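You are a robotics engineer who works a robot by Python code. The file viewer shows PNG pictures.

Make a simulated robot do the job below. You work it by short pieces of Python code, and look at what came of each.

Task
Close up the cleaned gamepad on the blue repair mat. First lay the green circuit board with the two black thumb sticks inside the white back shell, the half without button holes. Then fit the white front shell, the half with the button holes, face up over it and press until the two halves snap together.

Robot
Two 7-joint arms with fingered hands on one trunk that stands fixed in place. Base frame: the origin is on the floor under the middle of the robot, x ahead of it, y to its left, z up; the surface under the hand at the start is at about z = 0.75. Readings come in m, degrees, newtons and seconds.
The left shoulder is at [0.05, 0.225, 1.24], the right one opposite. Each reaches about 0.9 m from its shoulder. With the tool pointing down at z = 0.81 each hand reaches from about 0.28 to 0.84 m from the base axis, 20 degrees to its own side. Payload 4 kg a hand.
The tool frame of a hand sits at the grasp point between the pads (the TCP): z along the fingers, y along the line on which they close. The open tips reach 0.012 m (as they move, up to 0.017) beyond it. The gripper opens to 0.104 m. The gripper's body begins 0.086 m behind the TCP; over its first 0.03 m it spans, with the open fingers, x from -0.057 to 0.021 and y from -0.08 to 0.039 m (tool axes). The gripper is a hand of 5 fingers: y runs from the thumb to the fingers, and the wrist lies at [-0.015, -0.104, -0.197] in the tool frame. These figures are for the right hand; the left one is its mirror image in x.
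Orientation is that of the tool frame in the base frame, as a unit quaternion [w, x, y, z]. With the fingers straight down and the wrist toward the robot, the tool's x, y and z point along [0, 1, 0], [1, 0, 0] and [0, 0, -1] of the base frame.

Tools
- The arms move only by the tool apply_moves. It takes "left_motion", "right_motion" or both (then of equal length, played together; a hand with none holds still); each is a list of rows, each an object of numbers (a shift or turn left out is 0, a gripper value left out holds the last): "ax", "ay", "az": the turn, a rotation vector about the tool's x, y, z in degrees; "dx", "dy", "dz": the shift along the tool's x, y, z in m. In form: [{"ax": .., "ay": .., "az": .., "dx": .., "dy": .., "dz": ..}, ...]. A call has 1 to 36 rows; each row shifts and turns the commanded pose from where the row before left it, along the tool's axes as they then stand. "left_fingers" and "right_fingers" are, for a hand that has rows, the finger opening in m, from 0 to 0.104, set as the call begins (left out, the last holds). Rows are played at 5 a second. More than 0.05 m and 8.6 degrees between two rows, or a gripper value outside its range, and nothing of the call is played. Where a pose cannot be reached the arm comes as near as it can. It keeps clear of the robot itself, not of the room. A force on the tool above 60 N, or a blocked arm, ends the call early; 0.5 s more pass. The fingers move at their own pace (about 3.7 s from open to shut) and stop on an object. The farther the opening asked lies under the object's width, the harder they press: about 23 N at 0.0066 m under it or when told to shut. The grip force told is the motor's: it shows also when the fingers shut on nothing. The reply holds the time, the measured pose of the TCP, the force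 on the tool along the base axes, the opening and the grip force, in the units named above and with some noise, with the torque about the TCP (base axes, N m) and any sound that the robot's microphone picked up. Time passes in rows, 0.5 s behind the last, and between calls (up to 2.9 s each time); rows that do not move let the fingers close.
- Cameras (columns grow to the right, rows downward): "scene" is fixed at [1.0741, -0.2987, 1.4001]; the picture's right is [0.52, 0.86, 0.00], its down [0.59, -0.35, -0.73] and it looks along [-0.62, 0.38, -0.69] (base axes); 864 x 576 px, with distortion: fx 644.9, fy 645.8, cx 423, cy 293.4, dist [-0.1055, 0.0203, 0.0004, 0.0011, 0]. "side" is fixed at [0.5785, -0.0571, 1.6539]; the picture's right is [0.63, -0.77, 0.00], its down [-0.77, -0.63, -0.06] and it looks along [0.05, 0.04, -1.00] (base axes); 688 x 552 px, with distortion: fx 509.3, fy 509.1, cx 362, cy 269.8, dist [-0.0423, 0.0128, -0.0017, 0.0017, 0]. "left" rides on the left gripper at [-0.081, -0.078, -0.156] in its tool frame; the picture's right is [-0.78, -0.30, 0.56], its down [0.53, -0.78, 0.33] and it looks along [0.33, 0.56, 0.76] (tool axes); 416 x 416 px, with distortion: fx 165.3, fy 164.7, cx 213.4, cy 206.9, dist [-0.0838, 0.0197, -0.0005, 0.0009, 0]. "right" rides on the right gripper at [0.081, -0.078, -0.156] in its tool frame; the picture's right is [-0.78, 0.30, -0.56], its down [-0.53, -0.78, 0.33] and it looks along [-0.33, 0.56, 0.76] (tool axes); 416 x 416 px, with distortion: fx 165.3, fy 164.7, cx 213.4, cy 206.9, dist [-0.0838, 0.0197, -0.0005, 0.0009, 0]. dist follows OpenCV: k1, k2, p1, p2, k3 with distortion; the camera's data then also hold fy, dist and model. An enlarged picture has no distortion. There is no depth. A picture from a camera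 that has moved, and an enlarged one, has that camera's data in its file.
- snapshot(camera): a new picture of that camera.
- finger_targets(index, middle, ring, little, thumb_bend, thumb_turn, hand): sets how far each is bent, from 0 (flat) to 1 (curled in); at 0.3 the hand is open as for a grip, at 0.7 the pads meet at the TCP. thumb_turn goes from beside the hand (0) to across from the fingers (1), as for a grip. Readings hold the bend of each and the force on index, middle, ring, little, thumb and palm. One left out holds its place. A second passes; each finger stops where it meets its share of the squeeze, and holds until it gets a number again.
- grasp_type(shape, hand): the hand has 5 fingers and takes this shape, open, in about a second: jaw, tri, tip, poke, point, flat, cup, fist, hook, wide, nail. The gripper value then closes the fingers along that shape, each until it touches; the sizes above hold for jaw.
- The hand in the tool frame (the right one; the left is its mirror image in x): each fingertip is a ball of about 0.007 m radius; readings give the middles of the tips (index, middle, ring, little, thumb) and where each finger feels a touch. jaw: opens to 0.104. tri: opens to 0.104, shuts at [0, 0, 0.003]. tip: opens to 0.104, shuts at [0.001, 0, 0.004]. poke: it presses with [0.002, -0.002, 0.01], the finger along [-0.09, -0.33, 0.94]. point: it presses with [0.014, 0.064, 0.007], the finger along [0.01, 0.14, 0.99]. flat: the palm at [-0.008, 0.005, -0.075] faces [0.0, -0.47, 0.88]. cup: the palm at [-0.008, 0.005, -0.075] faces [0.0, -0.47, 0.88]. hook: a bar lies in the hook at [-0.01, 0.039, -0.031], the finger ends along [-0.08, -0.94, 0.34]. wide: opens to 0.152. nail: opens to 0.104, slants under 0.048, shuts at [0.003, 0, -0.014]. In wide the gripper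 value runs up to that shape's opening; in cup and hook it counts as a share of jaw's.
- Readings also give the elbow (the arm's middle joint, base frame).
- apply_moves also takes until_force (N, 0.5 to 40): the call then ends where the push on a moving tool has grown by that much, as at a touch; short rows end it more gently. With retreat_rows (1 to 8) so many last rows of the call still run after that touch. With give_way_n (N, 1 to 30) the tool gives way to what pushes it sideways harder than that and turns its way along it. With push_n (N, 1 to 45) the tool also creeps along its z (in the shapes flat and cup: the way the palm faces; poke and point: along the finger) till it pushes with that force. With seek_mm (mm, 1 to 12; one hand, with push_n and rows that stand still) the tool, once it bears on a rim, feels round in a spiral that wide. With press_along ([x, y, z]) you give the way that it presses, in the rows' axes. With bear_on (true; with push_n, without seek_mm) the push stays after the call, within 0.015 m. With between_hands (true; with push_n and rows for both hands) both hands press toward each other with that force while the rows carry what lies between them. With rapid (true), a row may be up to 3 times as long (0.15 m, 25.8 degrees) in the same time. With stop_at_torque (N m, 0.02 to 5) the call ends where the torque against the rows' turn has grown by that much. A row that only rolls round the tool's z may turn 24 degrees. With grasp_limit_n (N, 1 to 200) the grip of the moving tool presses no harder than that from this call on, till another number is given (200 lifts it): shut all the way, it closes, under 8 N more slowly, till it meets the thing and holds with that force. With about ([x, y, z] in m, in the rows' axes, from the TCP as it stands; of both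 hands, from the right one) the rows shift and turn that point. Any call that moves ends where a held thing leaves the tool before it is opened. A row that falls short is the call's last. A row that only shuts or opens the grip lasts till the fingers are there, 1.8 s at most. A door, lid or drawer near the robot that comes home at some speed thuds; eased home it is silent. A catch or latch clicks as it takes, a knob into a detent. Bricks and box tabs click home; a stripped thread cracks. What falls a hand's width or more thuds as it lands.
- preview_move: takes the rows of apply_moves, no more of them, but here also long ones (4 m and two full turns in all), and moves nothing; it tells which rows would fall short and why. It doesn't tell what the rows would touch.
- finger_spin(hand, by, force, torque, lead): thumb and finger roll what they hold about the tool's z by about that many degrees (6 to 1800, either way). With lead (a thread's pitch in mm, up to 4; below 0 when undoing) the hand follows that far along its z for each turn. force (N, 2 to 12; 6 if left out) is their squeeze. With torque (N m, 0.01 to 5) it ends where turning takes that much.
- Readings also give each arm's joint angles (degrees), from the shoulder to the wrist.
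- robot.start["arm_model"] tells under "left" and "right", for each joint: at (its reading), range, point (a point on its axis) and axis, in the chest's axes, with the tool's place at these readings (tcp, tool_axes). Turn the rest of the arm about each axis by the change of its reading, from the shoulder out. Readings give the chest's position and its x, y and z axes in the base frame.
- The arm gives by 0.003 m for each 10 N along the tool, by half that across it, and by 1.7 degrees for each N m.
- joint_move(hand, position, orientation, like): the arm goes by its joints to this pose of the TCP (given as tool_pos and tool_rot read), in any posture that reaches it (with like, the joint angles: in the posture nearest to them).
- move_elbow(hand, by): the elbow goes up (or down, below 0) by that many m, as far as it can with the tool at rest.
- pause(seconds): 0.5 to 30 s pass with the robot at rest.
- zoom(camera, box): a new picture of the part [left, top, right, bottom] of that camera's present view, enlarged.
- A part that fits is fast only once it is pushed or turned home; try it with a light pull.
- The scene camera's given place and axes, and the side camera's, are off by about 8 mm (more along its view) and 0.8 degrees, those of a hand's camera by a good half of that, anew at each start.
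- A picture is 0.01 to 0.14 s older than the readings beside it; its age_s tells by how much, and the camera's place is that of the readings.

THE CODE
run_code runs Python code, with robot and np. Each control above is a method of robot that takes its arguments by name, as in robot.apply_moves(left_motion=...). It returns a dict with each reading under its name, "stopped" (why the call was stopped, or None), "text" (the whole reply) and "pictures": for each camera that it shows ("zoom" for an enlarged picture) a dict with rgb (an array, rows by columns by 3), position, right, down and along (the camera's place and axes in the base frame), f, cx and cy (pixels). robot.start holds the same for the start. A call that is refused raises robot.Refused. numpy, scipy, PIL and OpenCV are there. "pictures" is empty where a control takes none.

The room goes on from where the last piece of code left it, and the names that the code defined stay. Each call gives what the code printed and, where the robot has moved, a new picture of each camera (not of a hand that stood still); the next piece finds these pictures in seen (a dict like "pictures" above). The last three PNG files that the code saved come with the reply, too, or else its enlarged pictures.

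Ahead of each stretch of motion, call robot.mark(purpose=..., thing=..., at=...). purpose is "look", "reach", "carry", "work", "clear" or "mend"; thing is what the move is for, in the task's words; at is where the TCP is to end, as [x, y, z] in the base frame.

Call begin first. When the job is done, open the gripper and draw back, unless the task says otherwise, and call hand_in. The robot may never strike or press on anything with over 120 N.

Request:
begin()

```text
The code runs in /workdir/runs/start0.
time_s: 0.0
left_tool_pos: [0.5036, 0.2201, 1.0273]
left_tool_rot: [0.0, 0.707, 0.707, 0.001]
left_force: [-0.4, 0.4, 0.0]
left_ft_torque: [-0.02, 0.03, 0.02]
left_gripper_width: 0.1034
left_gripper_force: 0.0
left_shape: jaw
left_bend: [0.3, 0.3, 0.3, 0.3, 0.3, 0.97]
left_finger forces: [0.0, 0.0, 0.1, 0.0, 0.0, 0.0]
left_fingertips: [[-0.006, 0.058, 0.003], [0.0113, 0.0595, 0.0038], [0.0279, 0.0595, -0.0003], [0.0433, 0.0571, -0.0194], [0.0003, -0.0591, 0.0023]]
left_joint angles: [48.0, 51.3, -42.6, 125.0, 43.9, -92.5, 52.7]
left_elbow: [0.2269, 0.4882, 1.0937]
right_tool_pos: [0.5716, -0.2882, 0.963]
right_tool_rot: [0.0, 0.707, 0.707, 0.0]
right_force: [-0.5, -0.4, -1.0]
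right_ft_torque: [-0.02, 0.0, 0.02]
right_gripper_width: 0.1036
right_gripper_force: 0.1
right_shape: jaw
right_bend: [0.3, 0.3, 0.3, 0.3, 0.3, 0.97]
right_finger forces: [0.0, 0.1, 0.0, 0.0, 0.0, 0.0]
right_fingertips: [[0.0068, 0.0582, 0.0027], [-0.0109, 0.0588, 0.0037], [-0.0274, 0.0596, 0.0003], [-0.0429, 0.0568, -0.0178], [-0.0013, -0.0586, 0.0018]]
right_joint angles: [31.6, 42.0, -23.2, 108.3, 35.3, -84.4, 29.4]
right_elbow: [0.2032, -0.4535, 1.024]
chest position: [0.0004, -0.0004, 1.2388]
chest axes: [[1.0, 0.0, 0.0], [0.0, 1.0, 0.0], [0.0, 0.0, 1.0]]
at 0 s; pictures: scene, right, left, side
```

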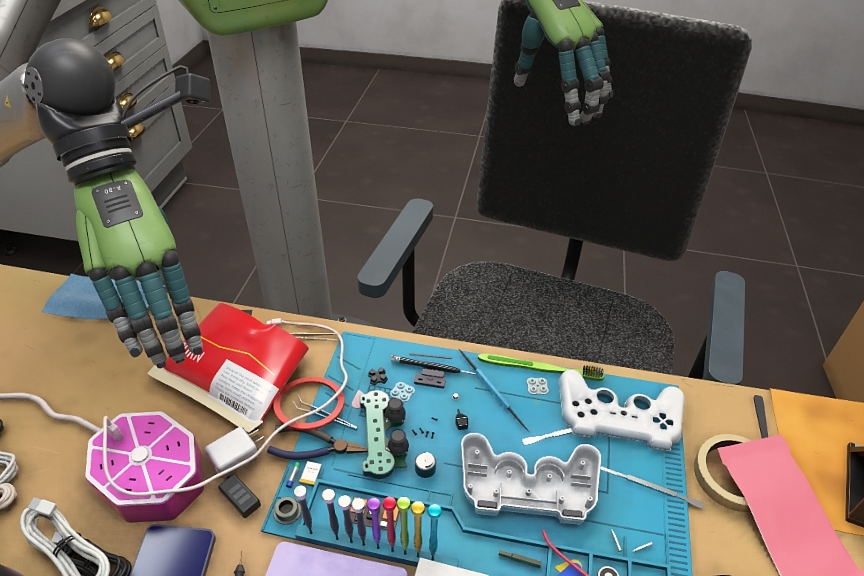

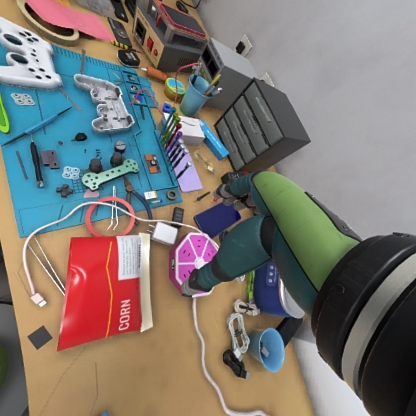

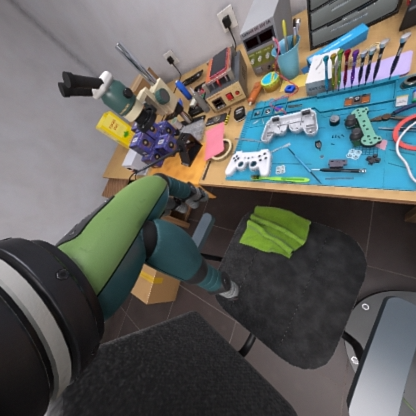

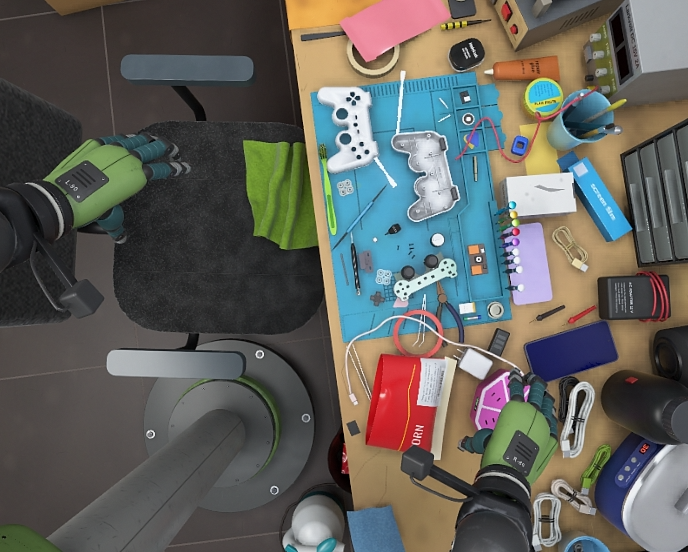

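```python
from PIL import Image
import json
print(robot.start.keys())
for k,v in robot.start['pictures'].items():
    print(k,{a:(b if a!='rgb' else b.shape) for a,b in v.items()})
print(robot.start['arm_model'])
Z={}
def zoom(cam,box,name=None):
    r=robot.zoom(camera=cam,box=box)
    p=r['pictures']['zoom']
    if name:
        Z[name]=p
        Image.fromarray(p['rgb']).save(name+'.png')
    return p
p=zoom('side',[300,60,540,330],'side_mat')
print({a:(b if a!='rgb' else b.shape) for a,b in p.items()})
p=zoom('scene',[320,330,720,570],'scene_mat')
print({a:(b if a!='rgb' else b.shape) for a,b in p.items()})
```

```text
dict_keys(['stopped', 'text', 'time_s', 'left_tool_pos', 'left_tool_rot', 'left_force', 'left_ft_torque', 'left_gripper_width', 'left_gripper_force', 'left_shape', 'left_bend', 'left_finger forces', 'left_fingertips', 'left_joint angles', 'left_elbow', 'right_tool_pos', 'right_tool_rot', 'right_force', 'right_ft_torque', 'right_gripper_width', 'right_gripper_force', 'right_shape', 'right_bend', 'right_finger forces', 'right_fingertips', 'right_joint angles', 'right_elbow', 'chest position', 'chest axes', 'pictures', 'arm_model'])
scene {'position': array([ 1.0741, -0.2987,  1.4001]), 'right': array([0.5169, 0.856 , 0.    ]), 'down': array([ 0.5879, -0.355 , -0.7269]), 'along': array([-0.6222,  0.3757, -0.6868]), 'f': 644.9, 'cx': 423.0, 'cy': 293.4, 'fy': 645.8, 'dist': array([-0.1055,  0.0203,  0.0004,  0.0011,  0.    ]), 'model': 'radial', 'age_s': 0.033, 'rgb': (576, 864, 3)}
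right {'position': array([ 0.492 , -0.2073,  1.1184]), 'right': array([ 0.2949, -0.7764,  0.557 ]), 'down': array([-0.7765, -0.5344, -0.3337]), 'along': array([ 0.5568, -0.3341, -0.7605]), 'f': 165.3, 'cx': 213.4, 'cy': 206.9, 'fy': 164.7, 'dist': array([-0.0838,  0.0197, -0.0005,  0.0009,  0.    ]), 'model': 'radial', 'age_s': 0.029, 'rgb': (416, 416, 3)}
left {'position': array([0.4269, 0.1384, 1.1827]), 'right': array([-0.2969, -0.7764, -0.556 ]), 'down': array([-0.7758,  0.5356, -0.3336]), 'along': array([ 0.5568,  0.3323, -0.7613]), 'f': 165.3, 'cx': 213.4, 'cy': 206.9, 'fy': 164.7, 'dist': array([-0.0838,  0.0197, -0.0005,  0.0009,  0.    ]), 'model': 'radial', 'age_s': 0.047, 'rgb': (416, 416, 3)}
side {'position': array([ 0.5785, -0.0571,  1.6539]), 'right': array([ 0.6338, -0.7735,  0.    ]), 'down': array([-0.7721, -0.6327, -0.0599]), 'along': array([ 0.0464,  0.038 , -0.9982]), 'f': 509.3, 'cx': 362.0, 'cy': 269.8, 'fy': 509.1, 'dist': array([-0.0423,  0.0128, -0.0017,  0.0017,  0.    ]), 'model': 'radial', 'age_s': 0.024, 'rgb': (552, 688, 3)}
{'left': {'at': [48.0, 51.27, -42.61, 125.03, 43.9, -92.46, 52.69], 'range': [[-66.0, 170.0], [-23.0, 147.0], [-147.0, 147.0], [2.0, 144.0], [-164.0, 164.0], [-115.0, 115.0], [-172.0, 172.0]], 'point': [[0.05, 0.155, 0.0], [0.05, 0.225, 0.0], [0.0988, 0.3069, -0.044], [0.2304, 0.4896, -0.1427], [0.2965, 0.4136, -0.1052], [0.3993, 0.2353, -0.0157], [0.4323, 0.2352, -0.0596]], 'axis': [[0.0, -1.0, 0.0], [0.6692, 0.0, 0.7431], [-0.4649, -0.7802, 0.4186], [-0.0264, -0.4604, -0.8873], [-0.4578, 0.7947, -0.3987], [-0.6353, -0.6061, -0.4786], [-0.6018, 0.0001, 0.7987]], 'slides': [False, False, False, False, False, False, False], 'tcp': [0.5037, 0.2202, -0.213], 'tool_axes': [[0.0, 1.0, -0.0001], [1.0, 0.0, 0.0], [0.0, -0.0001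, -1.0]]}, 'right': {'at': [31.63, 42.01, -23.18, 108.34, 35.34, -84.37, 29.42], 'range': [[-66.0, 170.0], [-23.0, 147.0], [-147.0, 147.0], [2.0, 144.0], [-164.0, 164.0], [-115.0, 115.0], [-172.0, 172.0]], 'point': [[0.05, -0.155, 0.0], [0.05, -0.225, 0.0], [0.0909, -0.2953, -0.0664], [0.2048, -0.4534, -0.2163], [0.2974, -0.4127, -0.1798], [0.466, -0.3031, -0.0802], [0.4991, -0.3031, -0.1241]], 'axis': [[0.0, -1.0, 0.0], [-0.8514, 0.0, -0.5245], [0.3897, -0.6692, -0.6327], [0.0124, -0.6831, 0.7302], [0.7514, 0.4882, 0.4439], [0.3917, -0.8714, 0.2952], [0.6021, 0.0002, -0.7984]], 'slides': [False, False, False, False, False, False, False], 'tcp': [0.5705, -0.2881, -0.2774], 'tool_axes': [[0.0005, 1.0, 0.0006], [1.0, -0.0005, 0.0004], [0.0004, 0.0006, -1.0]]}}
{'position': array([ 0.5785, -0.0571,  1.6539]), 'right': array([ 0.6338, -0.7735,  0.    ]), 'down': array([-0.7721, -0.6327, -0.0599]), 'along': array([ 0.0464,  0.038 , -0.9982]), 'f': 1025.2, 'cx': 226.4, 'cy': 425.7, 'age_s': 0.024, 'rgb': (548, 688, 3)}
{'position': array([ 1.0741, -0.2987,  1.4001]), 'right': array([0.5169, 0.856 , 0.    ]), 'down': array([ 0.5879, -0.355 , -0.7269]), 'along': array([-0.6222,  0.3757, -0.6868]), 'f': 1343.9, 'cx': 219.7, 'cy': -50.0, 'age_s': 0.033, 'rgb': (576, 864, 3)}
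at 0 s; pictures: side_mat.png, scene_mat.png
```

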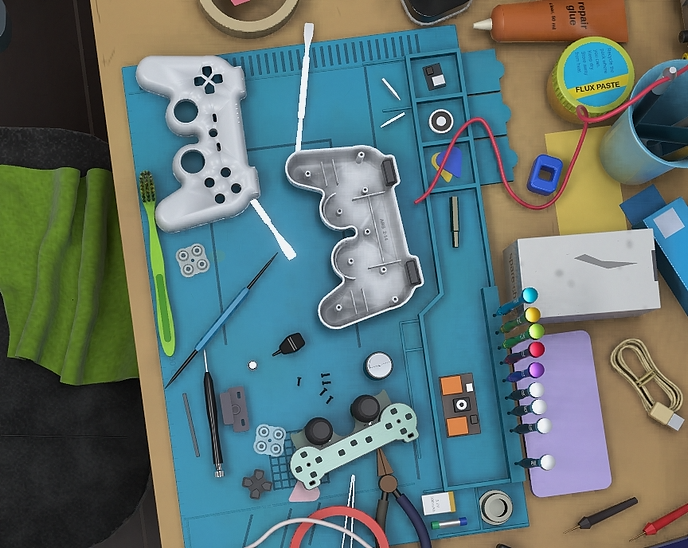

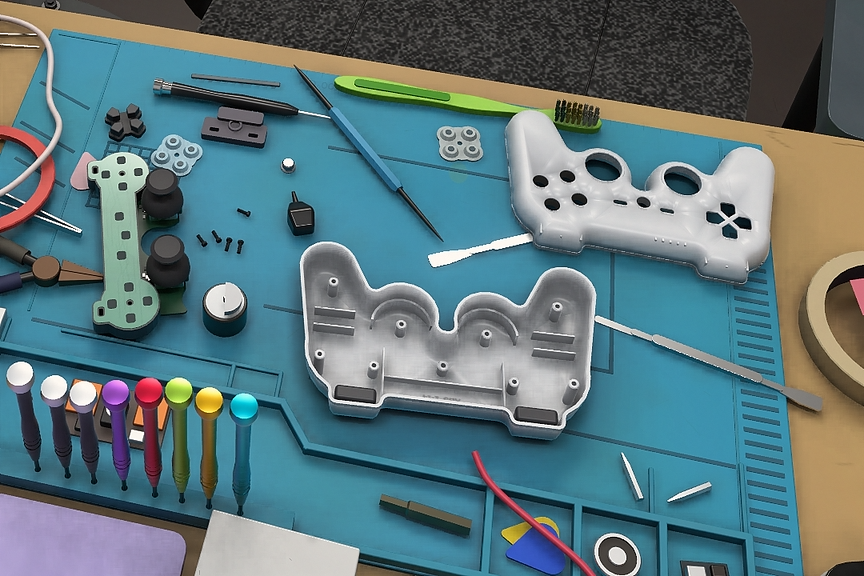

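```python
p=zoom('side',[370,232,484,324],'side_board')
print({a:(b if a!='rgb' else b.shape) for a,b in p.items()})
p=zoom('scene',[318,384,462,480],'scene_board')
print({a:(b if a!='rgb' else b.shape) for a,b in p.items()})
p=zoom('right',[75,135,145,205],'right_board')
print({a:(b if a!='rgb' else b.shape) for a,b in p.items()})
```

```text
{'position': array([ 0.5785, -0.0571,  1.6539]), 'right': array([ 0.6338, -0.7735,  0.    ]), 'down': array([-0.7721, -0.6327, -0.0599]), 'along': array([ 0.0464,  0.038 , -0.9982]), 'f': 3023.3, 'cx': -42.6, 'cy': 224.6, 'age_s': 0.024, 'rgb': (548, 688, 3)}
{'position': array([ 1.0741, -0.2987,  1.4001]), 'right': array([0.5169, 0.856 , 0.    ]), 'down': array([ 0.5879, -0.355 , -0.7269]), 'along': array([-0.6222,  0.3757, -0.6868]), 'f': 3794.4, 'cx': 629.0, 'cy': -533.4, 'age_s': 0.033, 'rgb': (576, 864, 3)}
{'position': array([ 0.492 , -0.2073,  1.1184]), 'right': array([ 0.2949, -0.7764,  0.557 ]), 'down': array([-0.7765, -0.5344, -0.3337]), 'along': array([ 0.5568, -0.3341, -0.7605]), 'f': 870.7, 'cx': 782.0, 'cy': 416.4, 'age_s': 0.029, 'rgb': (416, 416, 3)}
at 0 s; pictures: side_board.png, scene_board.png, right_board.png
```

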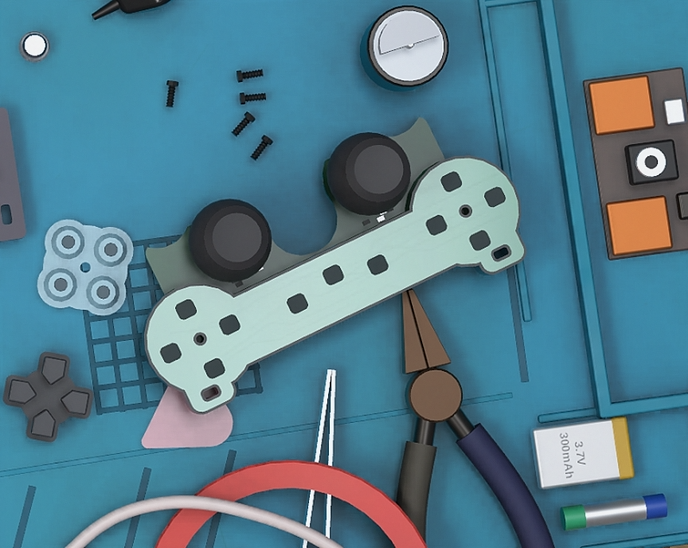

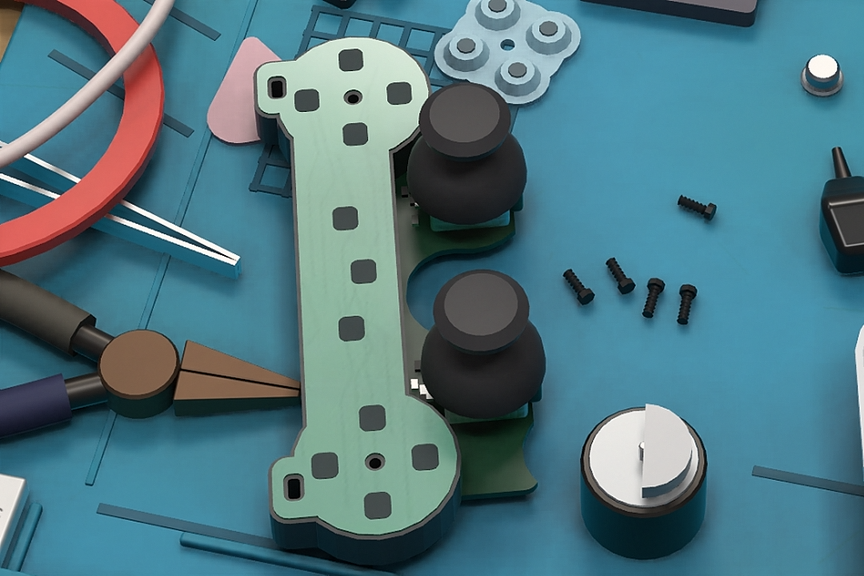

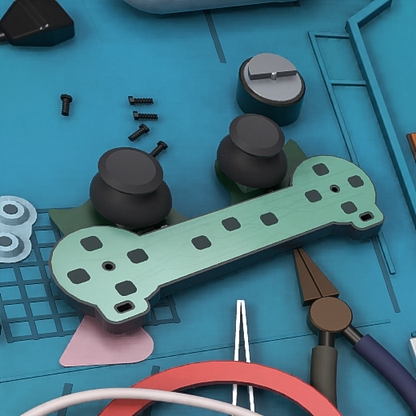

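```python
p=zoom('side',[364,125,488,225],'side_back')
print({a:(b if a!='rgb' else b.shape) for a,b in p.items()})
p=zoom('scene',[452,425,608,529],'scene_back')
print({a:(b if a!='rgb' else b.shape) for a,b in p.items()})
p=zoom('right',[70,68,140,138],'right_back')
print({a:(b if a!='rgb' else b.shape) for a,b in p.items()})
```

```text
{'position': array([ 0.5785, -0.0571,  1.6539]), 'right': array([ 0.6338, -0.7735,  0.    ]), 'down': array([-0.7721, -0.6327, -0.0599]), 'along': array([ 0.0464,  0.038 , -0.9982]), 'f': 2776.6, 'cx': -5.9, 'cy': 792.2, 'age_s': 0.024, 'rgb': (548, 688, 3)}
{'position': array([ 1.0741, -0.2987,  1.4001]), 'right': array([0.5169, 0.856 , 0.    ]), 'down': array([ 0.5879, -0.355 , -0.7269]), 'along': array([-0.6222,  0.3757, -0.6868]), 'f': 3423.0, 'cx': -146.9, 'cy': -700.6, 'age_s': 0.033, 'rgb': (576, 864, 3)}
{'position': array([ 0.492 , -0.2073,  1.1184]), 'right': array([ 0.2949, -0.7764,  0.557 ]), 'down': array([-0.7765, -0.5344, -0.3337]), 'along': array([ 0.5568, -0.3341, -0.7605]), 'f': 842.6, 'cx': 802.1, 'cy': 778.5, 'age_s': 0.029, 'rgb': (416, 416, 3)}
at 0 s; pictures: side_back.png, scene_back.png, right_back.png
```

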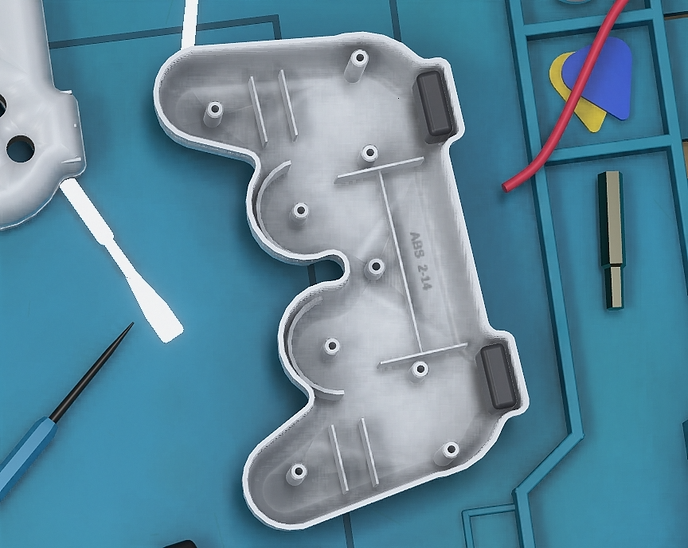

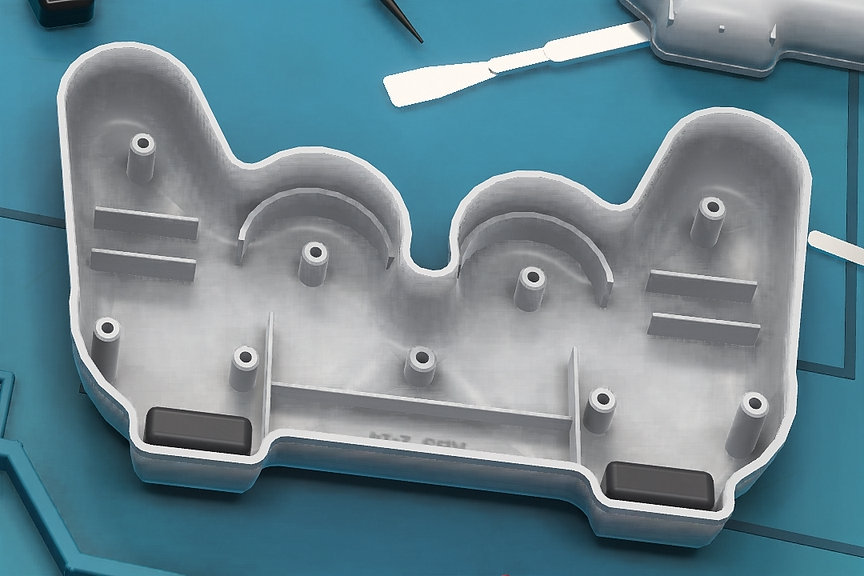

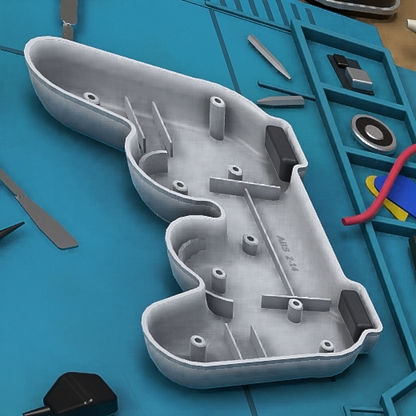

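```python
p=zoom('side',[288,80,412,180],'side_front')
print({a:(b if a!='rgb' else b.shape) for a,b in p.items()})
p=zoom('scene',[550,362,694,458],'scene_front')
print({a:(b if a!='rgb' else b.shape) for a,b in p.items()})
p=zoom('left',[215,95,325,205],'left_front')
print({a:(b if a!='rgb' else b.shape) for a,b in p.items()})
```

```text
{'position': array([ 0.5785, -0.0571,  1.6539]), 'right': array([ 0.6338, -0.7735,  0.    ]), 'down': array([-0.7721, -0.6327, -0.0599]), 'along': array([ 0.0464,  0.038 , -0.9982]), 'f': 2762.2, 'cx': 410.4, 'cy': 1035.1, 'age_s': 0.024, 'rgb': (548, 688, 3)}
{'position': array([ 1.0741, -0.2987,  1.4001]), 'right': array([0.5169, 0.856 , 0.    ]), 'down': array([ 0.5879, -0.355 , -0.7269]), 'along': array([-0.6222,  0.3757, -0.6868]), 'f': 3713.8, 'cx': -734.7, 'cy': -395.1, 'age_s': 0.033, 'rgb': (576, 864, 3)}
{'position': array([0.4269, 0.1384, 1.1827]), 'right': array([-0.2969, -0.7764, -0.556 ]), 'down': array([-0.7758,  0.5356, -0.3336]), 'along': array([ 0.5568,  0.3323, -0.7613]), 'f': 582.7, 'cx': -4.7, 'cy': 422.6, 'age_s': 0.047, 'rgb': (416, 416, 3)}
at 0 s; pictures: side_front.png, scene_front.png, left_front.png
```

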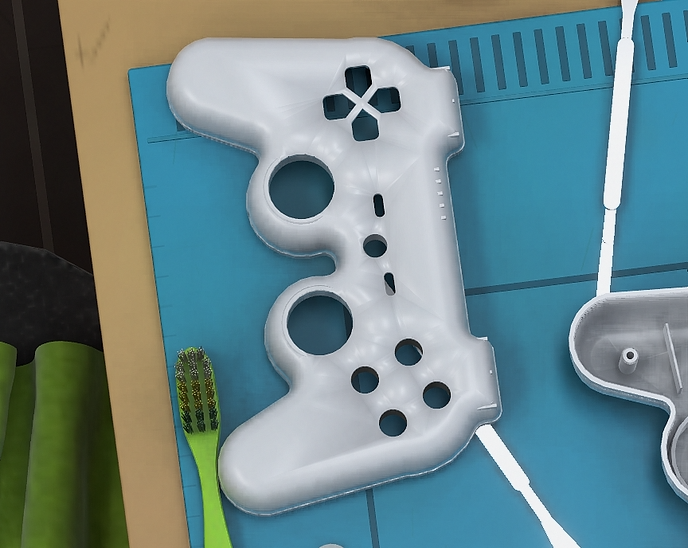

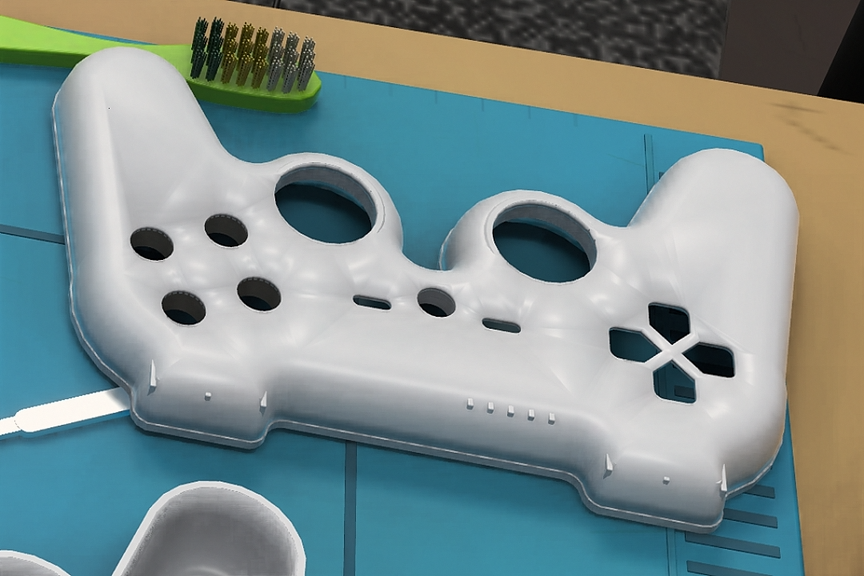

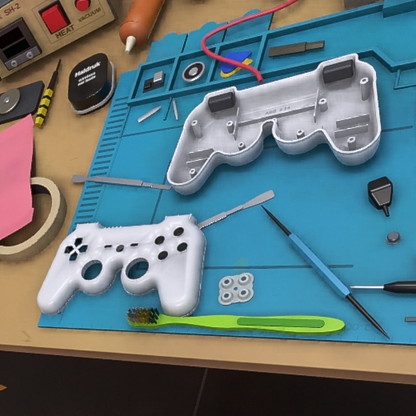

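```python
def up(name,k=2,out=None):
    im=Image.fromarray(Z[name]['rgb']); im=im.resize((im.width*k,im.height*k),Image.BICUBIC); im.save((out or name)+'.png')
p=zoom('left',[256,92,325,161],'left_back'); up('left_back')
p=zoom('left',[330,92,399,161],'left_board'); up('left_board')
p=zoom('left',[215,130,284,199],'left_front2'); up('left_front2')
```

```text
at 0 s; pictures: left_back.png, left_board.png, left_front2.png
```

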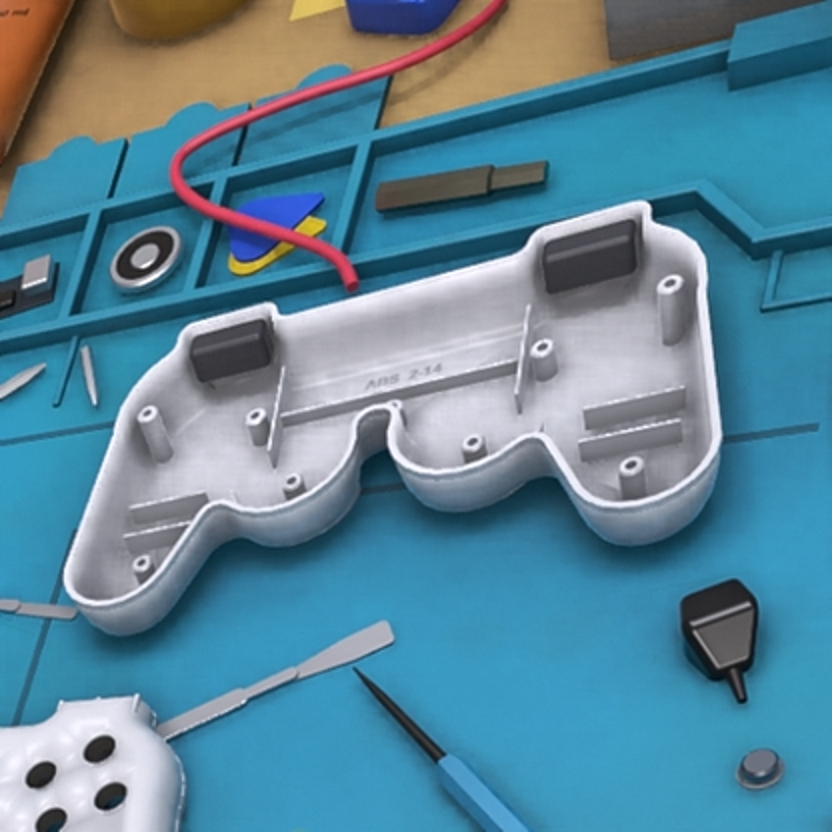

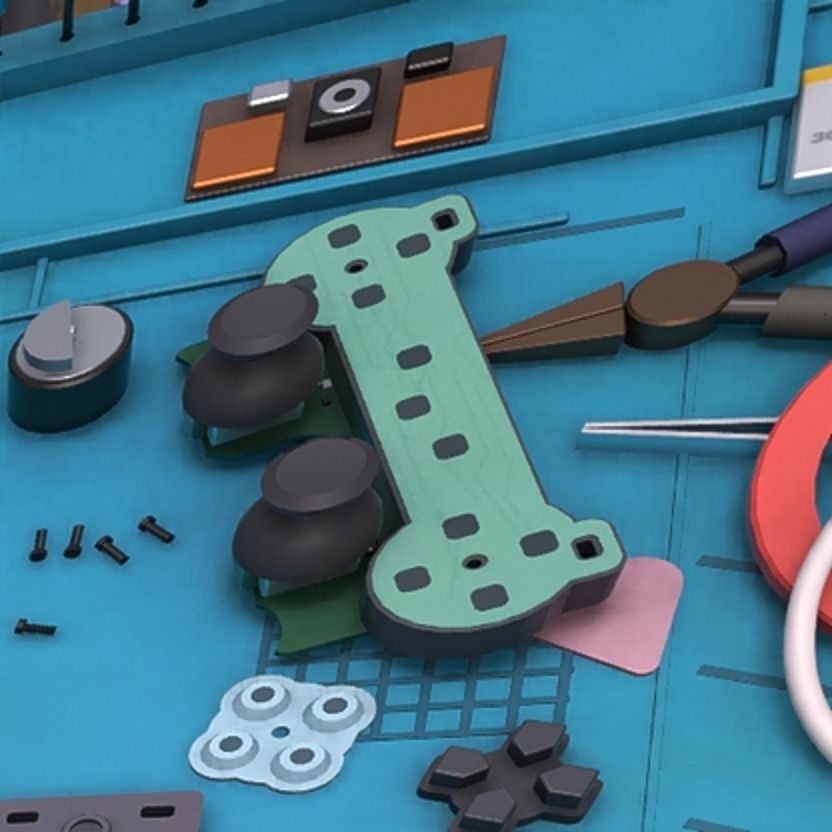

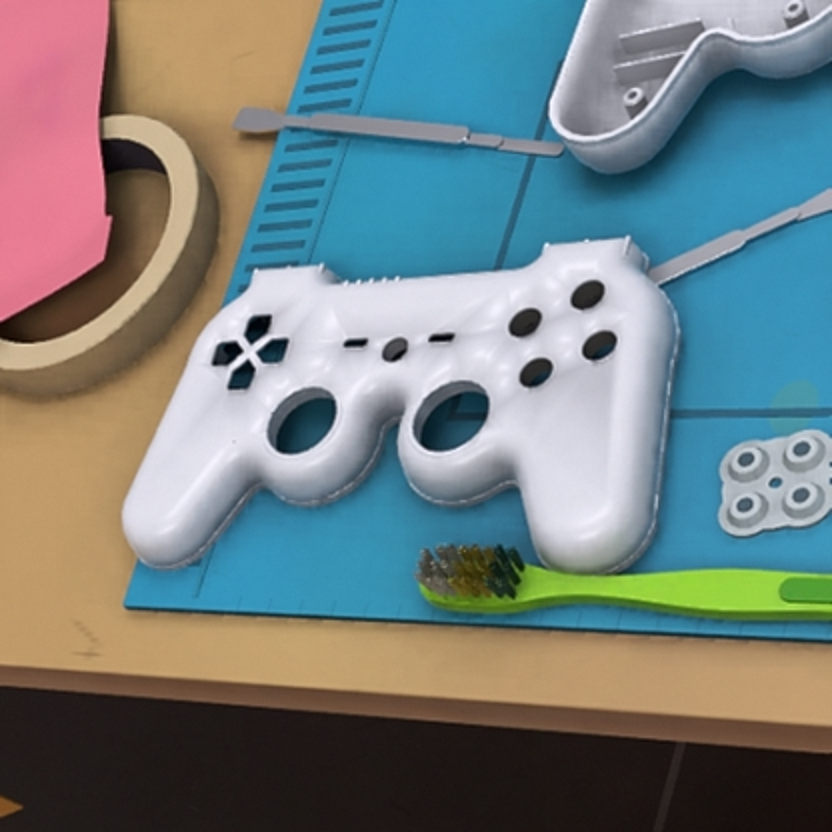

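```python
import cv2
from scipy.spatial.transform import Rotation as Rot
from scipy.optimize import least_squares
from scipy import ndimage as ndi
np.set_printoptions(precision=4,suppress=True,linewidth=160)
def camR(p):
    M=np.array([p['right'],p['down'],p['along']]).T
    U,S,Vt=np.linalg.svd(M); return U@Vt
def blob(p,uv,r,dark=True):
    g=p['rgb'].astype(float).mean(2)
    k=4
    x0=int(round(uv[0]))-r;y0=int(round(uv[1]))-r
    if x0<0 or y0<0 or y0+2*r+1>g.shape[0] or x0+2*r+1>g.shape[1]: return np.array(uv,float),False
    w=g[y0:y0+2*r+1,x0:x0+2*r+1]
    if not dark: w=255-w
    W=cv2.resize(w,None,fx=k,fy=k,interpolation=cv2.INTER_CUBIC)
    c=int((r+.5)*k)
    s=W[c-6:c+7,c-6:c+7]; iy,ix=np.unravel_index(s.argmin(),s.shape); iy+=c-6; ix+=c-6
    lo=W[iy,ix]; hi=np.percentile(W,85)
    m=W<(lo+hi)/2
    lab,n=ndi.label(m); mm=ndi.binary_fill_holes(lab==lab[iy,ix])
    if lab[iy,ix]==0 or mm[0].any() or mm[-1].any() or mm[:,0].any() or mm[:,-1].any(): return np.array(uv,float),False
    yy,xx=np.nonzero(mm)
    return np.array([x0+(xx.mean()+.5)/k-.5,y0+(yy.mean()+.5)/k-.5]),True
OBS=[] # (picname, cam, feat, uv, sigma)
def add(name,cam,d,r=None,scale=1,sig=0.5):
    for f,uv in d.items():
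        uv=(np.array(uv,float)+.5)/scale-.5
        s=1.2
        if r:
            u2,ok=blob(Z[name],uv,r)
            if ok and np.linalg.norm(u2-uv)<3: uv=u2; s=sig
            else: print('no refine',name,f,u2-uv,ok)
        OBS.append((name,cam,f,uv,s))
add('side_back','side',dict(A=(215,109),B=(359,58),C=(370,153),D=(301,210),E=(376,267),F=(332,346),G=(420,369),H=(451,450),I=(298,471)),6)
add('scene_back','scene',dict(A=(712,207),B=(754,403),C=(602,398),D=(532,277),E=(422,358),F=(315,252),G=(245,357),H=(106,328),I=(143,143)),10)
add('right_back','right',dict(A=(91,96),B=(218,101),C=(236,170),D=(180,186),E=(250,239),F=(219,273),G=(296,305),H=(327,345),I=(198,341)),6)
add('left_back','left',dict(A=(142,563),B=(147,413),C=(255,416),D=(293,481),F=(473,443),G=(542,347),H=(670,285),I=(631,465)),5,2)
add('side_board','side',dict(bL_back=(451,181),bL_out=(495,197),bL_front=(480,240),bL_in=(436,224),bmL=(377,264),bmC=(333,274),bmR=(297,303),bR_in=(230,324),bR_back=(186,308),bR_out=(170,352),bR_front=(214,367)),15)
add('side_board','side',dict(bLh=(465,211),bRh=(200,338)),11)
add('side_board','side',dict(bLs=(371,167),bRs=(228,235)))
add('scene_board','scene',dict(bL_back=(425,457),bL_out=(377,505),bL_front=(324,465),bL_in=(372,417),bmL=(351,328),bmC=(363,271),bmR=(345,218),bR_in=(355,133),bR_back=(399,93),bR_out=(350,59),bR_front=(306,100),bLh=(374,461),bRh=(353,97)),18)
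add('scene_board','scene',dict(bLs=(481,306),bRs=(465,117)))
add('right_board','right',dict(bLh=(334,188),bRh=(108,265),bL_back=(320,169),bL_out=(356,181),bL_front=(349,208),bL_in=(312,196),bmL=(267,219),bmC=(230,224),bmR=(201,242),bR_in=(136,256),bR_back=(91,243),bR_out=(79,275),bR_front=(125,288)),15)
add('right_board','right',dict(bLs=(256,132),bRs=(130,168)))
add('left_board','left',dict(bLh=(356,267),bRh=(474,562),bL_out=(344,236),bL_front=(413,245),bL_in=(368,296),bmL=(414,356),bmC=(413,407),bmR=(450,446),bR_in=(460,526),bR_back=(412,578),bR_out=(489,597),bR_front=(539,543)),12,2)
add('left_board','left',dict(bLs=(263,316),bRs=(320,471)),None,2)
add('side_front','side',dict(fB1=(408,351),fB2=(365,379),fB3=(436,394),fB4=(393,422),fPS=(375,245),fX=(361,103),fLs=(301,186),fRs=(320,322),fSel=(378,204),fSt=(390,283)))
add('scene_front','scene',dict(fB1=(258,293),fB2=(226,230),fB3=(183,307),fB4=(151,243),fPS=(436,302),fX=(671,352),fLs=(544,241),fRs=(326,204),fSel=(501,325),fSt=(371,301)))
add('left_front2','left',dict(fB1=(525,321),fB2=(536,372),fB3=(587,294),fB4=(599,345),fPS=(395,349),fX=(250,351),fLs=(302,420),fRs=(452,416),fSel=(355,343),fSt=(441,338)),None,2)
CAMS=['scene','side','left','right']
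CAL={c:np.zeros(6) for c in CAMS}  # camera-frame shift, rotvec
def pose(p,cam,cal=None):
    c=(cal or CAL)[cam]; R=camR(p)
    return np.array(p['position'])+R@c[:3], R@Rot.from_rotvec(c[3:]).as_matrix()
def proj(p,cam,X,cal=None):
    t,R=pose(p,cam,cal); Y=(np.atleast_2d(X)-t)@R
    x=Y[:,0]/Y[:,2]; y=Y[:,1]/Y[:,2]
    if 'dist' in p:
        k1,k2,p1,p2,k3=p['dist']; r2=x*x+y*y; d=1+k1*r2+k2*r2*r2
        x,y=x*d+2*p1*x*y+p2*(r2+2*x*x), y*d+p1*(r2+2*y*y)+2*p2*x*y
    return np.c_[p['f']*x+p['cx'],p.get('fy',p['f'])*y+p['cy']]
def ray(p,cam,uv):
    t,R=pose(p,cam)
    if 'dist' in p:
        K=np.array([[p['f'],0,p['cx']],[0,p['fy'],p['cy']],[0,0,1]])
        x,y=cv2.undistortPoints(np.array([[uv]],float),K,np.array(p['dist'])).ravel()
    else: x=(uv[0]-p['cx'])/p['f']; y=(uv[1]-p['cy'])/p['f']
    d=R@np.array([x,y,1]); return t,d/np.linalg.norm(d)
def onz(p,cam,uv,z):
    t,d=ray(p,cam,uv); return t+d*(z-t[2])/d[2]
def tri(rs):
    A=np.zeros((3,3));b=np.zeros(3)
    for t,d in rs:
        M=np.eye(3)-np.outer(d,d);A+=M;b+=M@t
    return np.linalg.solve(A,b)
SIG={'scene':[.005,.005,.008]+[np.radians(.5)]*3,'side':[.005,.005,.008]+[np.radians(.5)]*3,'left':[.003,.003,.004]+[np.radians(.3)]*3,'right':[.003,.003,.004]+[np.radians(.3)]*3}
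def BA():
    global CAL,PT
    fs=sorted({o[2] for o in OBS}); fs=[f for f in fs if sum(o[2]==f for o in OBS)>=2]
    X0=np.array([tri([ray(Z[o[0]],o[1],o[3]) for o in OBS if o[2]==f]) for f in fs])
    groups={}
    for o in OBS:
        if o[2] in fs: groups.setdefault((o[0],o[1]),[]).append((fs.index(o[2]),o[3],o[4]))
    G={k:(np.array([a[0] for a in v]),np.array([a[1] for a in v]),np.array([a[2] for a in v])) for k,v in groups.items()}
    def res(x,show=False):
        cal={c:x[6*i:6*i+6] for i,c in enumerate(CAMS)}; X=x[24:].reshape(-1,3)
        r=[cal[c]/SIG[c] for c in CAMS]
        for (n,c),(idx,uv,s) in G.items():
            e=proj(Z[n],c,X[idx],cal)-uv
            if show: print(n,'rms px',np.sqrt((e**2).mean()).round(2),'max',np.abs(e).max().round(2),fs[idx[np.abs(e).max(1).argmax()]])
            r.append((e/s[:,None]).ravel())
        return np.concatenate(r)
    x0=np.concatenate([CAL[c] for c in CAMS]+[X0.ravel()])
    s=least_squares(res,x0,x_scale=0.001,loss='soft_l1',f_scale=2)
    res(s.x,True)
    CAL={c:s.x[6*i:6*i+6] for i,c in enumerate(CAMS)}
    PT=dict(zip(fs,s.x[24:].reshape(-1,3)))
    cov=np.linalg.inv(s.jac.T@s.jac); print('sd pt0',np.sqrt(np.diag(cov))[24:27])
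    for c in CAMS: print(c,CAL[c][:3],np.degrees(CAL[c][3:]))
BA()
for k,v in PT.items(): print(k,v)
```

```text
side_back rms px 0.11 max 0.23 H
scene_back rms px 0.05 max 0.11 B
right_back rms px 0.07 max 0.16 A
left_back rms px 0.12 max 0.27 I
side_board rms px 1.54 max 6.56 bRs
scene_board rms px 0.27 max 0.98 bLs
right_board rms px 0.22 max 0.73 bLs
left_board rms px 0.37 max 1.16 bRs
side_front rms px 0.38 max 0.79 fSel
scene_front rms px 0.22 max 0.43 fSel
left_front2 rms px 0.33 max 0.81 fRs
sd pt0 [0.0037 0.0028 0.0041]
scene [-0.0047 -0.0018 -0.0007] [-0.0937  0.1802 -0.8518]
side [-0.0032  0.0015  0.0065] [-0.1392  0.1803 -0.1779]
left [-0.0026  0.0007  0.001 ] [-0.2414  0.0669 -0.0477]
right [ 0.0018 -0.0003  0.0034] [-0.2216  0.0277  0.0484]
A [0.8311 0.0597 0.7706]
B [0.8716 0.0338 0.7767]
C [0.8526 0.0126 0.768 ]
D [0.8238 0.0179 0.7679]
E [ 0.8258 -0.0121  0.7652]
F [ 0.7962 -0.0176  0.7675]
G [ 0.8084 -0.0442  0.7674]
H [ 0.7925 -0.068   0.7757]
I [ 0.7574 -0.035   0.7698]
bL_back [ 0.7176 -0.1282  0.7703]
bL_front [ 0.7096 -0.1454  0.7702]
bL_in [ 0.705  -0.1328  0.7702]
bL_out [ 0.7222 -0.1408  0.7702]
bLh [ 0.7136 -0.1369  0.7698]
bLs [ 0.7039 -0.1079  0.7879]
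bR_back [ 0.6397 -0.0921  0.7701]
bR_front [ 0.6317 -0.1093  0.77  ]
bR_in [ 0.6443 -0.1047  0.7701]
bR_out [ 0.6271 -0.0967  0.7701]
bRh [ 0.6356 -0.1007  0.77  ]
bRs [ 0.6633 -0.0891  0.7875]
bmC [ 0.6746 -0.1188  0.7702]
bmL [ 0.6851 -0.1269  0.7702]
bmR [ 0.6616 -0.116   0.7701]
fB1 [0.7855 0.1147 0.7745]
fB2 [0.7698 0.1198 0.7742]
fB3 [0.7804 0.0989 0.7745]
fB4 [0.7646 0.1039 0.7744]
fLs [0.8054 0.1759 0.774 ]
fPS [0.8056 0.1451 0.7742]
fRs [0.775  0.1429 0.7738]
fSel [0.8165 0.1529 0.774 ]
fSt [0.7988 0.1335 0.7744]
fX [0.8388 0.1783 0.7739]
at 0 s; pictures: none, as the robot has not moved
```

```python
LAST=robot.start
def q2R(q): return Rot.from_quat([q[1],q[2],q[3],q[0]]).as_matrix()
def R2q(R):
    q=Rot.from_matrix(R).as_quat(); return [float(q[3]),float(q[0]),float(q[1]),float(q[2])]
R0=np.array([[0,1,0],[1,0,0],[0,0,-1.]]).T
def toolR(yaw,tilt=0,roll=0):
    # yaw: heading of tool y; tilt>0: fingers (z) lean toward +y tool (away from wrist); roll about tool y
    return Rot.from_euler('z',yaw,degrees=True).as_matrix()@R0@Rot.from_euler('x',-tilt,degrees=True).as_matrix()@Rot.from_euler('y',roll,degrees=True).as_matrix()
print(toolR(0,30))
CUR={h:(np.array(LAST[h+'_tool_pos']),q2R(LAST[h+'_tool_rot'])) for h in ['left','right']}
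def row(p0,Ra,p1,Rb):
    d=Ra.T@(np.array(p1)-p0); a=np.degrees(Rot.from_matrix(Ra.T@Rb).as_rotvec())
    return dict(dx=float(d[0]),dy=float(d[1]),dz=float(d[2]),ax=float(a[0]),ay=float(a[1]),az=float(a[2]))
def prev(h,poses):
    p,R=CUR[h]; rows=[]
    for p1,R1 in poses:
        rows.append(row(p,R,p1,R1)); p,R=np.array(p1),R1
    return robot.preview_move(**{h+'_motion':rows})
for h,p,R in [('right',[0.6746,-0.1188,0.765],toolR(0)),('right',[0.83,-0.015,0.775],toolR(0)),('right',[0.83,-0.015,0.775],toolR(15,30)),('left',[0.83,-0.015,0.775],toolR(-38)),('left',[0.83,-0.015,0.775],toolR(-20,30)),('left',[0.806,0.145,0.765],toolR(-42,0)),('left',[0.806,0.145,0.765],toolR(-6,30))]:
    r=prev(h,[(p,R)]); print(h,p,r['text'],'\n')
print(r.keys())
```

```text
[[ 0.     0.866  0.5  ]
 [ 1.     0.     0.   ]
 [ 0.     0.5   -0.866]]
right [0.6746, -0.1188, 0.765] every row is in reach
right fingertips at the last pose, as now bent (base frame): [[0.732, -0.113, 0.762], [0.733, -0.13, 0.761], [0.733, -0.147, 0.765], [0.731, -0.162, 0.784], [0.615, -0.119, 0.763]] 

right [0.83, -0.015, 0.775] right hand would fall short: row 1 (row 1: the arm is stretched; short by 0.081 m and 0.0 degrees; no clear posture reaches the last pose from here)
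right fingertips at the last pose, as now bent (base frame): [[0.887, -0.009, 0.772], [0.888, -0.026, 0.771], [0.888, -0.043, 0.775], [0.886, -0.058, 0.794], [0.77, -0.015, 0.773]] 

right [0.83, -0.015, 0.775] right hand would fall short: row 1 (row 1: the arm is stretched; short by 0.031 m and 2.0 degrees; no clear posture reaches the last pose from here)
right fingertips at the last pose, as now bent (base frame): [[0.878, 0.004, 0.801], [0.883, -0.012, 0.801], [0.886, -0.029, 0.804], [0.879, -0.046, 0.82], [0.781, -0.028, 0.744]] 

left [0.83, -0.015, 0.775] left hand would fall short: row 1 (row 1: the arm is stretched; short by 0.094 m and 8.0 degrees; no clear posture reaches the last pose from here)
left fingertips at the last pose, as now bent (base frame): [[0.872, -0.056, 0.772], [0.883, -0.043, 0.771], [0.894, -0.03, 0.775], [0.901, -0.016, 0.794], [0.783, 0.021, 0.773]] 

left [0.83, -0.015, 0.775] left hand would fall short: row 1 (row 1: the arm is stretched; short by 0.038 m and 3.0 degrees; no clear posture reaches the last pose from here)
left fingertips at the last pose, as now bent (base frame): [[0.876, -0.039, 0.801], [0.883, -0.023, 0.801], [0.888, -0.007, 0.805], [0.882, 0.012, 0.819], [0.783, 0.002, 0.743]] 

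left [0.806, 0.145, 0.765] left hand would fall short: row 1 (row 1: the arm is stretched; short by 0.057 m and 6.0 degrees; no clear posture reaches the last pose from here)
left fingertips at the last pose, as now bent (base frame): [[0.845, 0.101, 0.761], [0.857, 0.113, 0.76], [0.869, 0.125, 0.764], [0.877, 0.139, 0.783], [0.762, 0.184, 0.762]] 

left [0.806, 0.145, 0.765] every row is in reach
left fingertips at the last pose, as now bent (base frame): [[0.857, 0.133, 0.791], [0.86, 0.15, 0.79], [0.86, 0.167, 0.794], [0.85, 0.183, 0.809], [0.756, 0.15, 0.733]] 

dict_keys(['stopped', 'text', 'every row is in reach', 'left fingertips at the last pose, as now bent (base frame)', 'pictures'])
at 0 s; pictures: scene, side
```

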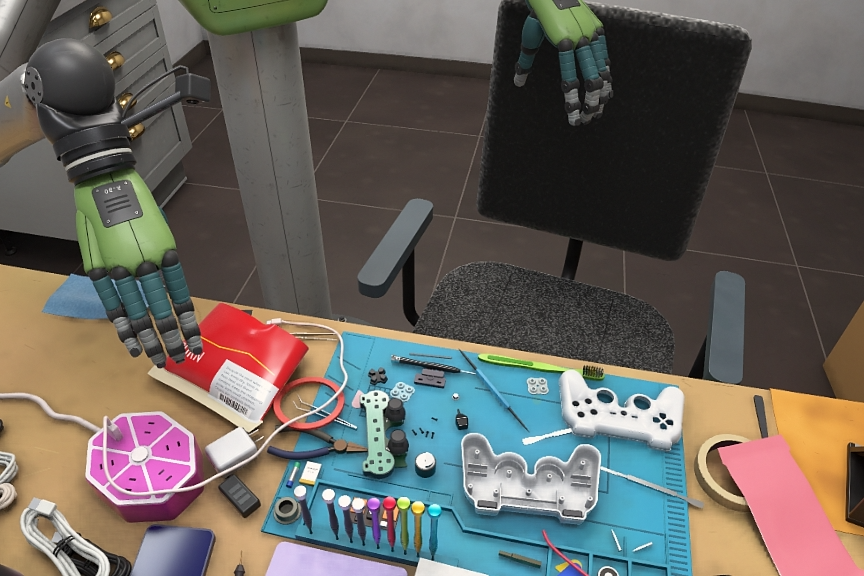

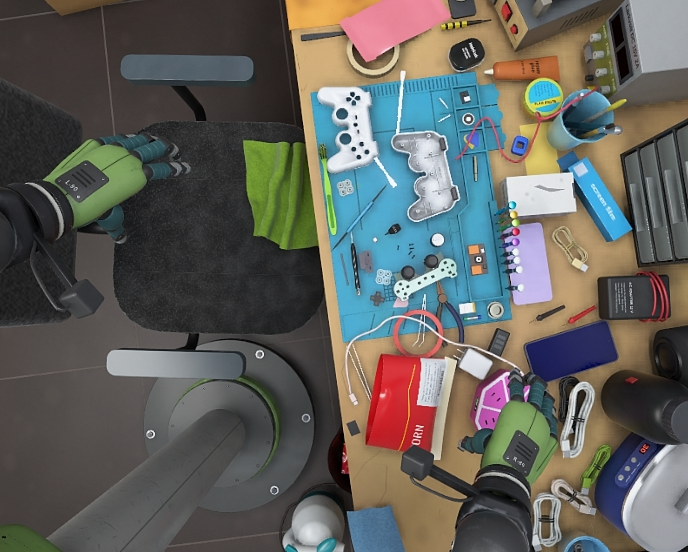

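```python
from PIL import ImageDraw
def ortho(p,cam,c,size,z,res=0.0004,yaw=0):
    # image: up = heading yaw, left = +90
    w=int(size[0]/res);h=int(size[1]/res)
    u,v=np.meshgrid(np.arange(w),np.arange(h))
    f=np.array([np.cos(np.radians(yaw)),np.sin(np.radians(yaw))]); r=np.array([f[1],-f[0]])
    XY=np.array(c[:2])+((u-w/2)*res)[...,None]*r+((h/2-v)*res)[...,None]*f
    X=np.concatenate([XY,np.full((h,w,1),z)],2).reshape(-1,3)
    m=proj(p,cam,X).reshape(h,w,2).astype(np.float32)
    im=cv2.remap(p['rgb'],m[...,0],m[...,1],cv2.INTER_CUBIC)
    def topx(P):
        d=np.atleast_2d(P)[:,:2]-np.array(c[:2]); return np.c_[d@r/res+w/2,h/2-d@f/res]
    return im,topx
p=zoom('side',[290,60,560,350]); Z['side_mat2']=p
im,topx=ortho(p,'side',(0.75,0.02),(0.56,0.40),0.753,0.0005)
I=Image.fromarray(im);d=ImageDraw.Draw(I)
for x in np.arange(0.55,0.96,0.05):
    a=topx([[x,0.3],[x,-0.26]]); d.line([tuple(a[0]),tuple(a[1])],fill=(255,255,0)); d.text((2,a[0][1]),'%.2f'%x,fill=(255,255,255))
for y in np.arange(-0.25,0.3,0.05):
    a=topx([[0.95,y],[0.55,y]]); d.line([tuple(a[0]),tuple(a[1])],fill=(255,255,0)); d.text((a[0][0]+2,2),'%.2f'%y,fill=(255,0,0))
for sy,col in((0.225,(255,0,0)),(-0.225,(0,255,0))):
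    for rr in (0.72,0.743,0.764):
        t=np.linspace(-1,1,100); a=topx(np.c_[0.05+rr*np.cos(t),sy+rr*np.sin(t)]); d.line([tuple(q) for q in a],fill=col)
I.save('map.png')
```

```text
at 0 s; pictures: map.png
```

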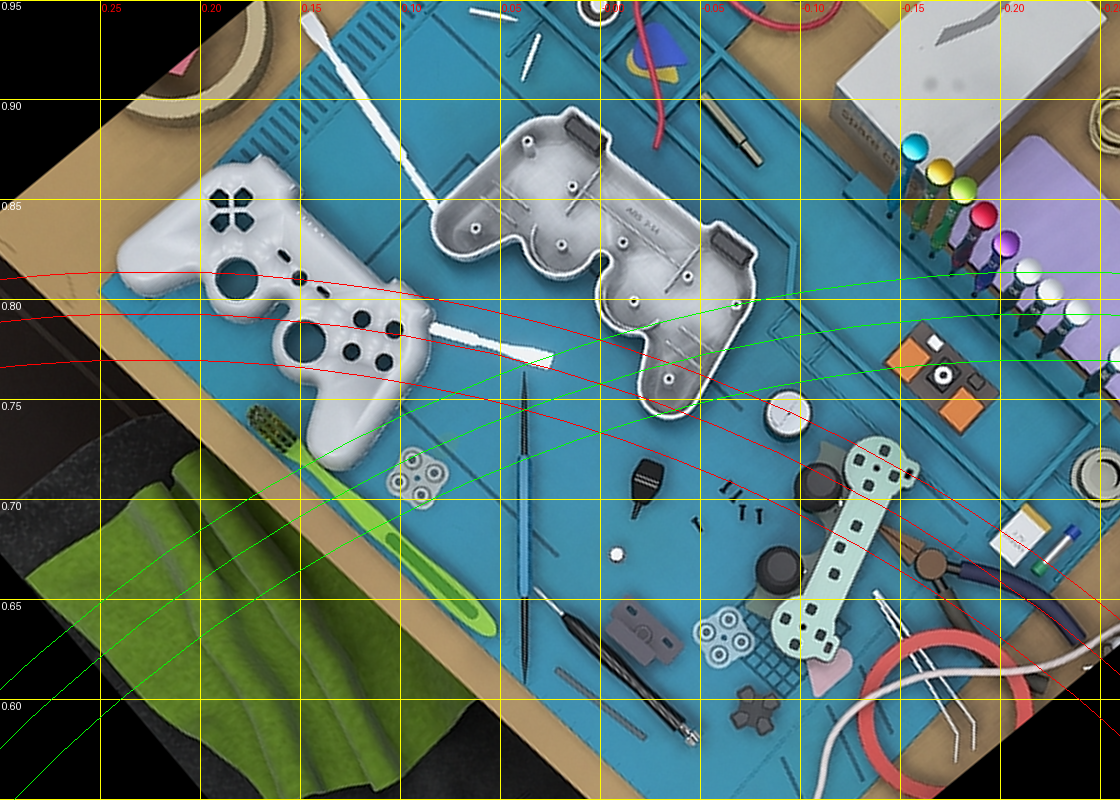

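```python
AM=robot.start['arm_model']; CH=np.array([0,0,1.24])
def FK(h,q):
    m=AM[h]; R=np.eye(3); t=np.zeros(3); pts=[]
    for i in range(7):
        a=np.array(m['axis'][i]); a/=np.linalg.norm(a); p=np.array(m['point'][i])
        pts.append(R@p+t+CH)
        Ri=Rot.from_rotvec(a*np.radians(q[i]-m['at'][i])).as_matrix()
        t=t+R@(p-Ri@p); R=R@Ri
    return R@np.array(m['tcp'])+t+CH, R@np.array(m['tool_axes']).T, np.array(pts)
SH={'left':np.array([0.05,0.225,1.24]),'right':np.array([0.05,-0.225,1.24])}
WR={'left':np.array([0.015,-0.1044,-0.1973]),'right':np.array([-0.015,-0.1044,-0.1973])}
for e in [2,5,10,15,20,25,30,40,50]:
    q=list(AM['left']['at']); q[3]=e; P=FK('left',q)[2]; print(e,np.linalg.norm(P[5]-SH['left']))
def wd(h,p,R): return np.linalg.norm(np.array(p)+R@WR[h]-SH[h])
for x in np.arange(0.795,0.83,0.004):
    p=[x,0.145,0.765];R=toolR(-6,30); r=prev('left',[(p,R)]); print(round(wd('left',p,R),4),r['text'].split('\n')[0])
# heights by plane sweep between cameras
def sweep(n1,c1,n2,c2,c,size,zs,yaw=0,res=0.0003):
    out=[]
    for z in zs:
        a=ortho(Z[n1],c1,c,size,z,res,yaw)[0].mean(2); b=ortho(Z[n2],c2,c,size,z,res,yaw)[0].mean(2)
        a=a-ndi.gaussian_filter(a,6); b=b-ndi.gaussian_filter(b,6)
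        out.append((a*b).sum()/np.sqrt((a*a).sum()*(b*b).sum()))
    i=int(np.argmax(out)); return zs[i],out[i]
zs=np.arange(0.745,0.765,0.0002)
print('mat grid',sweep('side_board','side','right_board','right',(0.62,-0.08),(0.012,0.012),zs))
print('mat grid',sweep('side_board','side','left_board','left',(0.62,-0.08),(0.012,0.012),zs))
print('mat line',sweep('side_mat2','side','scene_mat','scene',(0.89,0.15),(0.03,0.03),zs))
print('mat line',sweep('side_mat2','side','scene_mat','scene',(0.70,0.06),(0.02,0.02),zs))
```

```text
2 0.6806611191537204
5 0.6811647902823872
10 0.6809676932020332
15 0.6794754502515803
20 0.6766909093709577
25 0.6726193850204609
30 0.6672686483622629
40 0.6527728157658956
50 0.6333140586673653
0.6641 every row is in reach
0.6674 every row is in reach
0.6708 every row is in reach
0.6742 every row is in reach
0.6776 every row is in reach
0.681 every row is in reach
0.6844 left hand would fall short: row 1 (row 1: the arm is stretched; short by 0.007 m and 1.0 degrees; no clear posture reaches the last pose from here)
0.6878 left hand would fall short: row 1 (row 1: the arm is stretched; short by 0.009 m and 1.0 degrees; no clear posture reaches the last pose from here)
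0.6912 left hand would fall short: row 1 (row 1: the arm is stretched; short by 0.012 m and 1.0 degrees; no clear posture reaches the last pose from here)
mat grid (np.float64(0.7559999999999988), np.float64(0.5292100840628303))
mat grid (np.float64(0.7559999999999988), np.float64(0.9270621294928495))
mat line (np.float64(0.7581999999999985), np.float64(0.7914848494451988))
mat line (np.float64(0.7569999999999987), np.float64(0.8848879414294281))
at 0 s; pictures: scene, side
```

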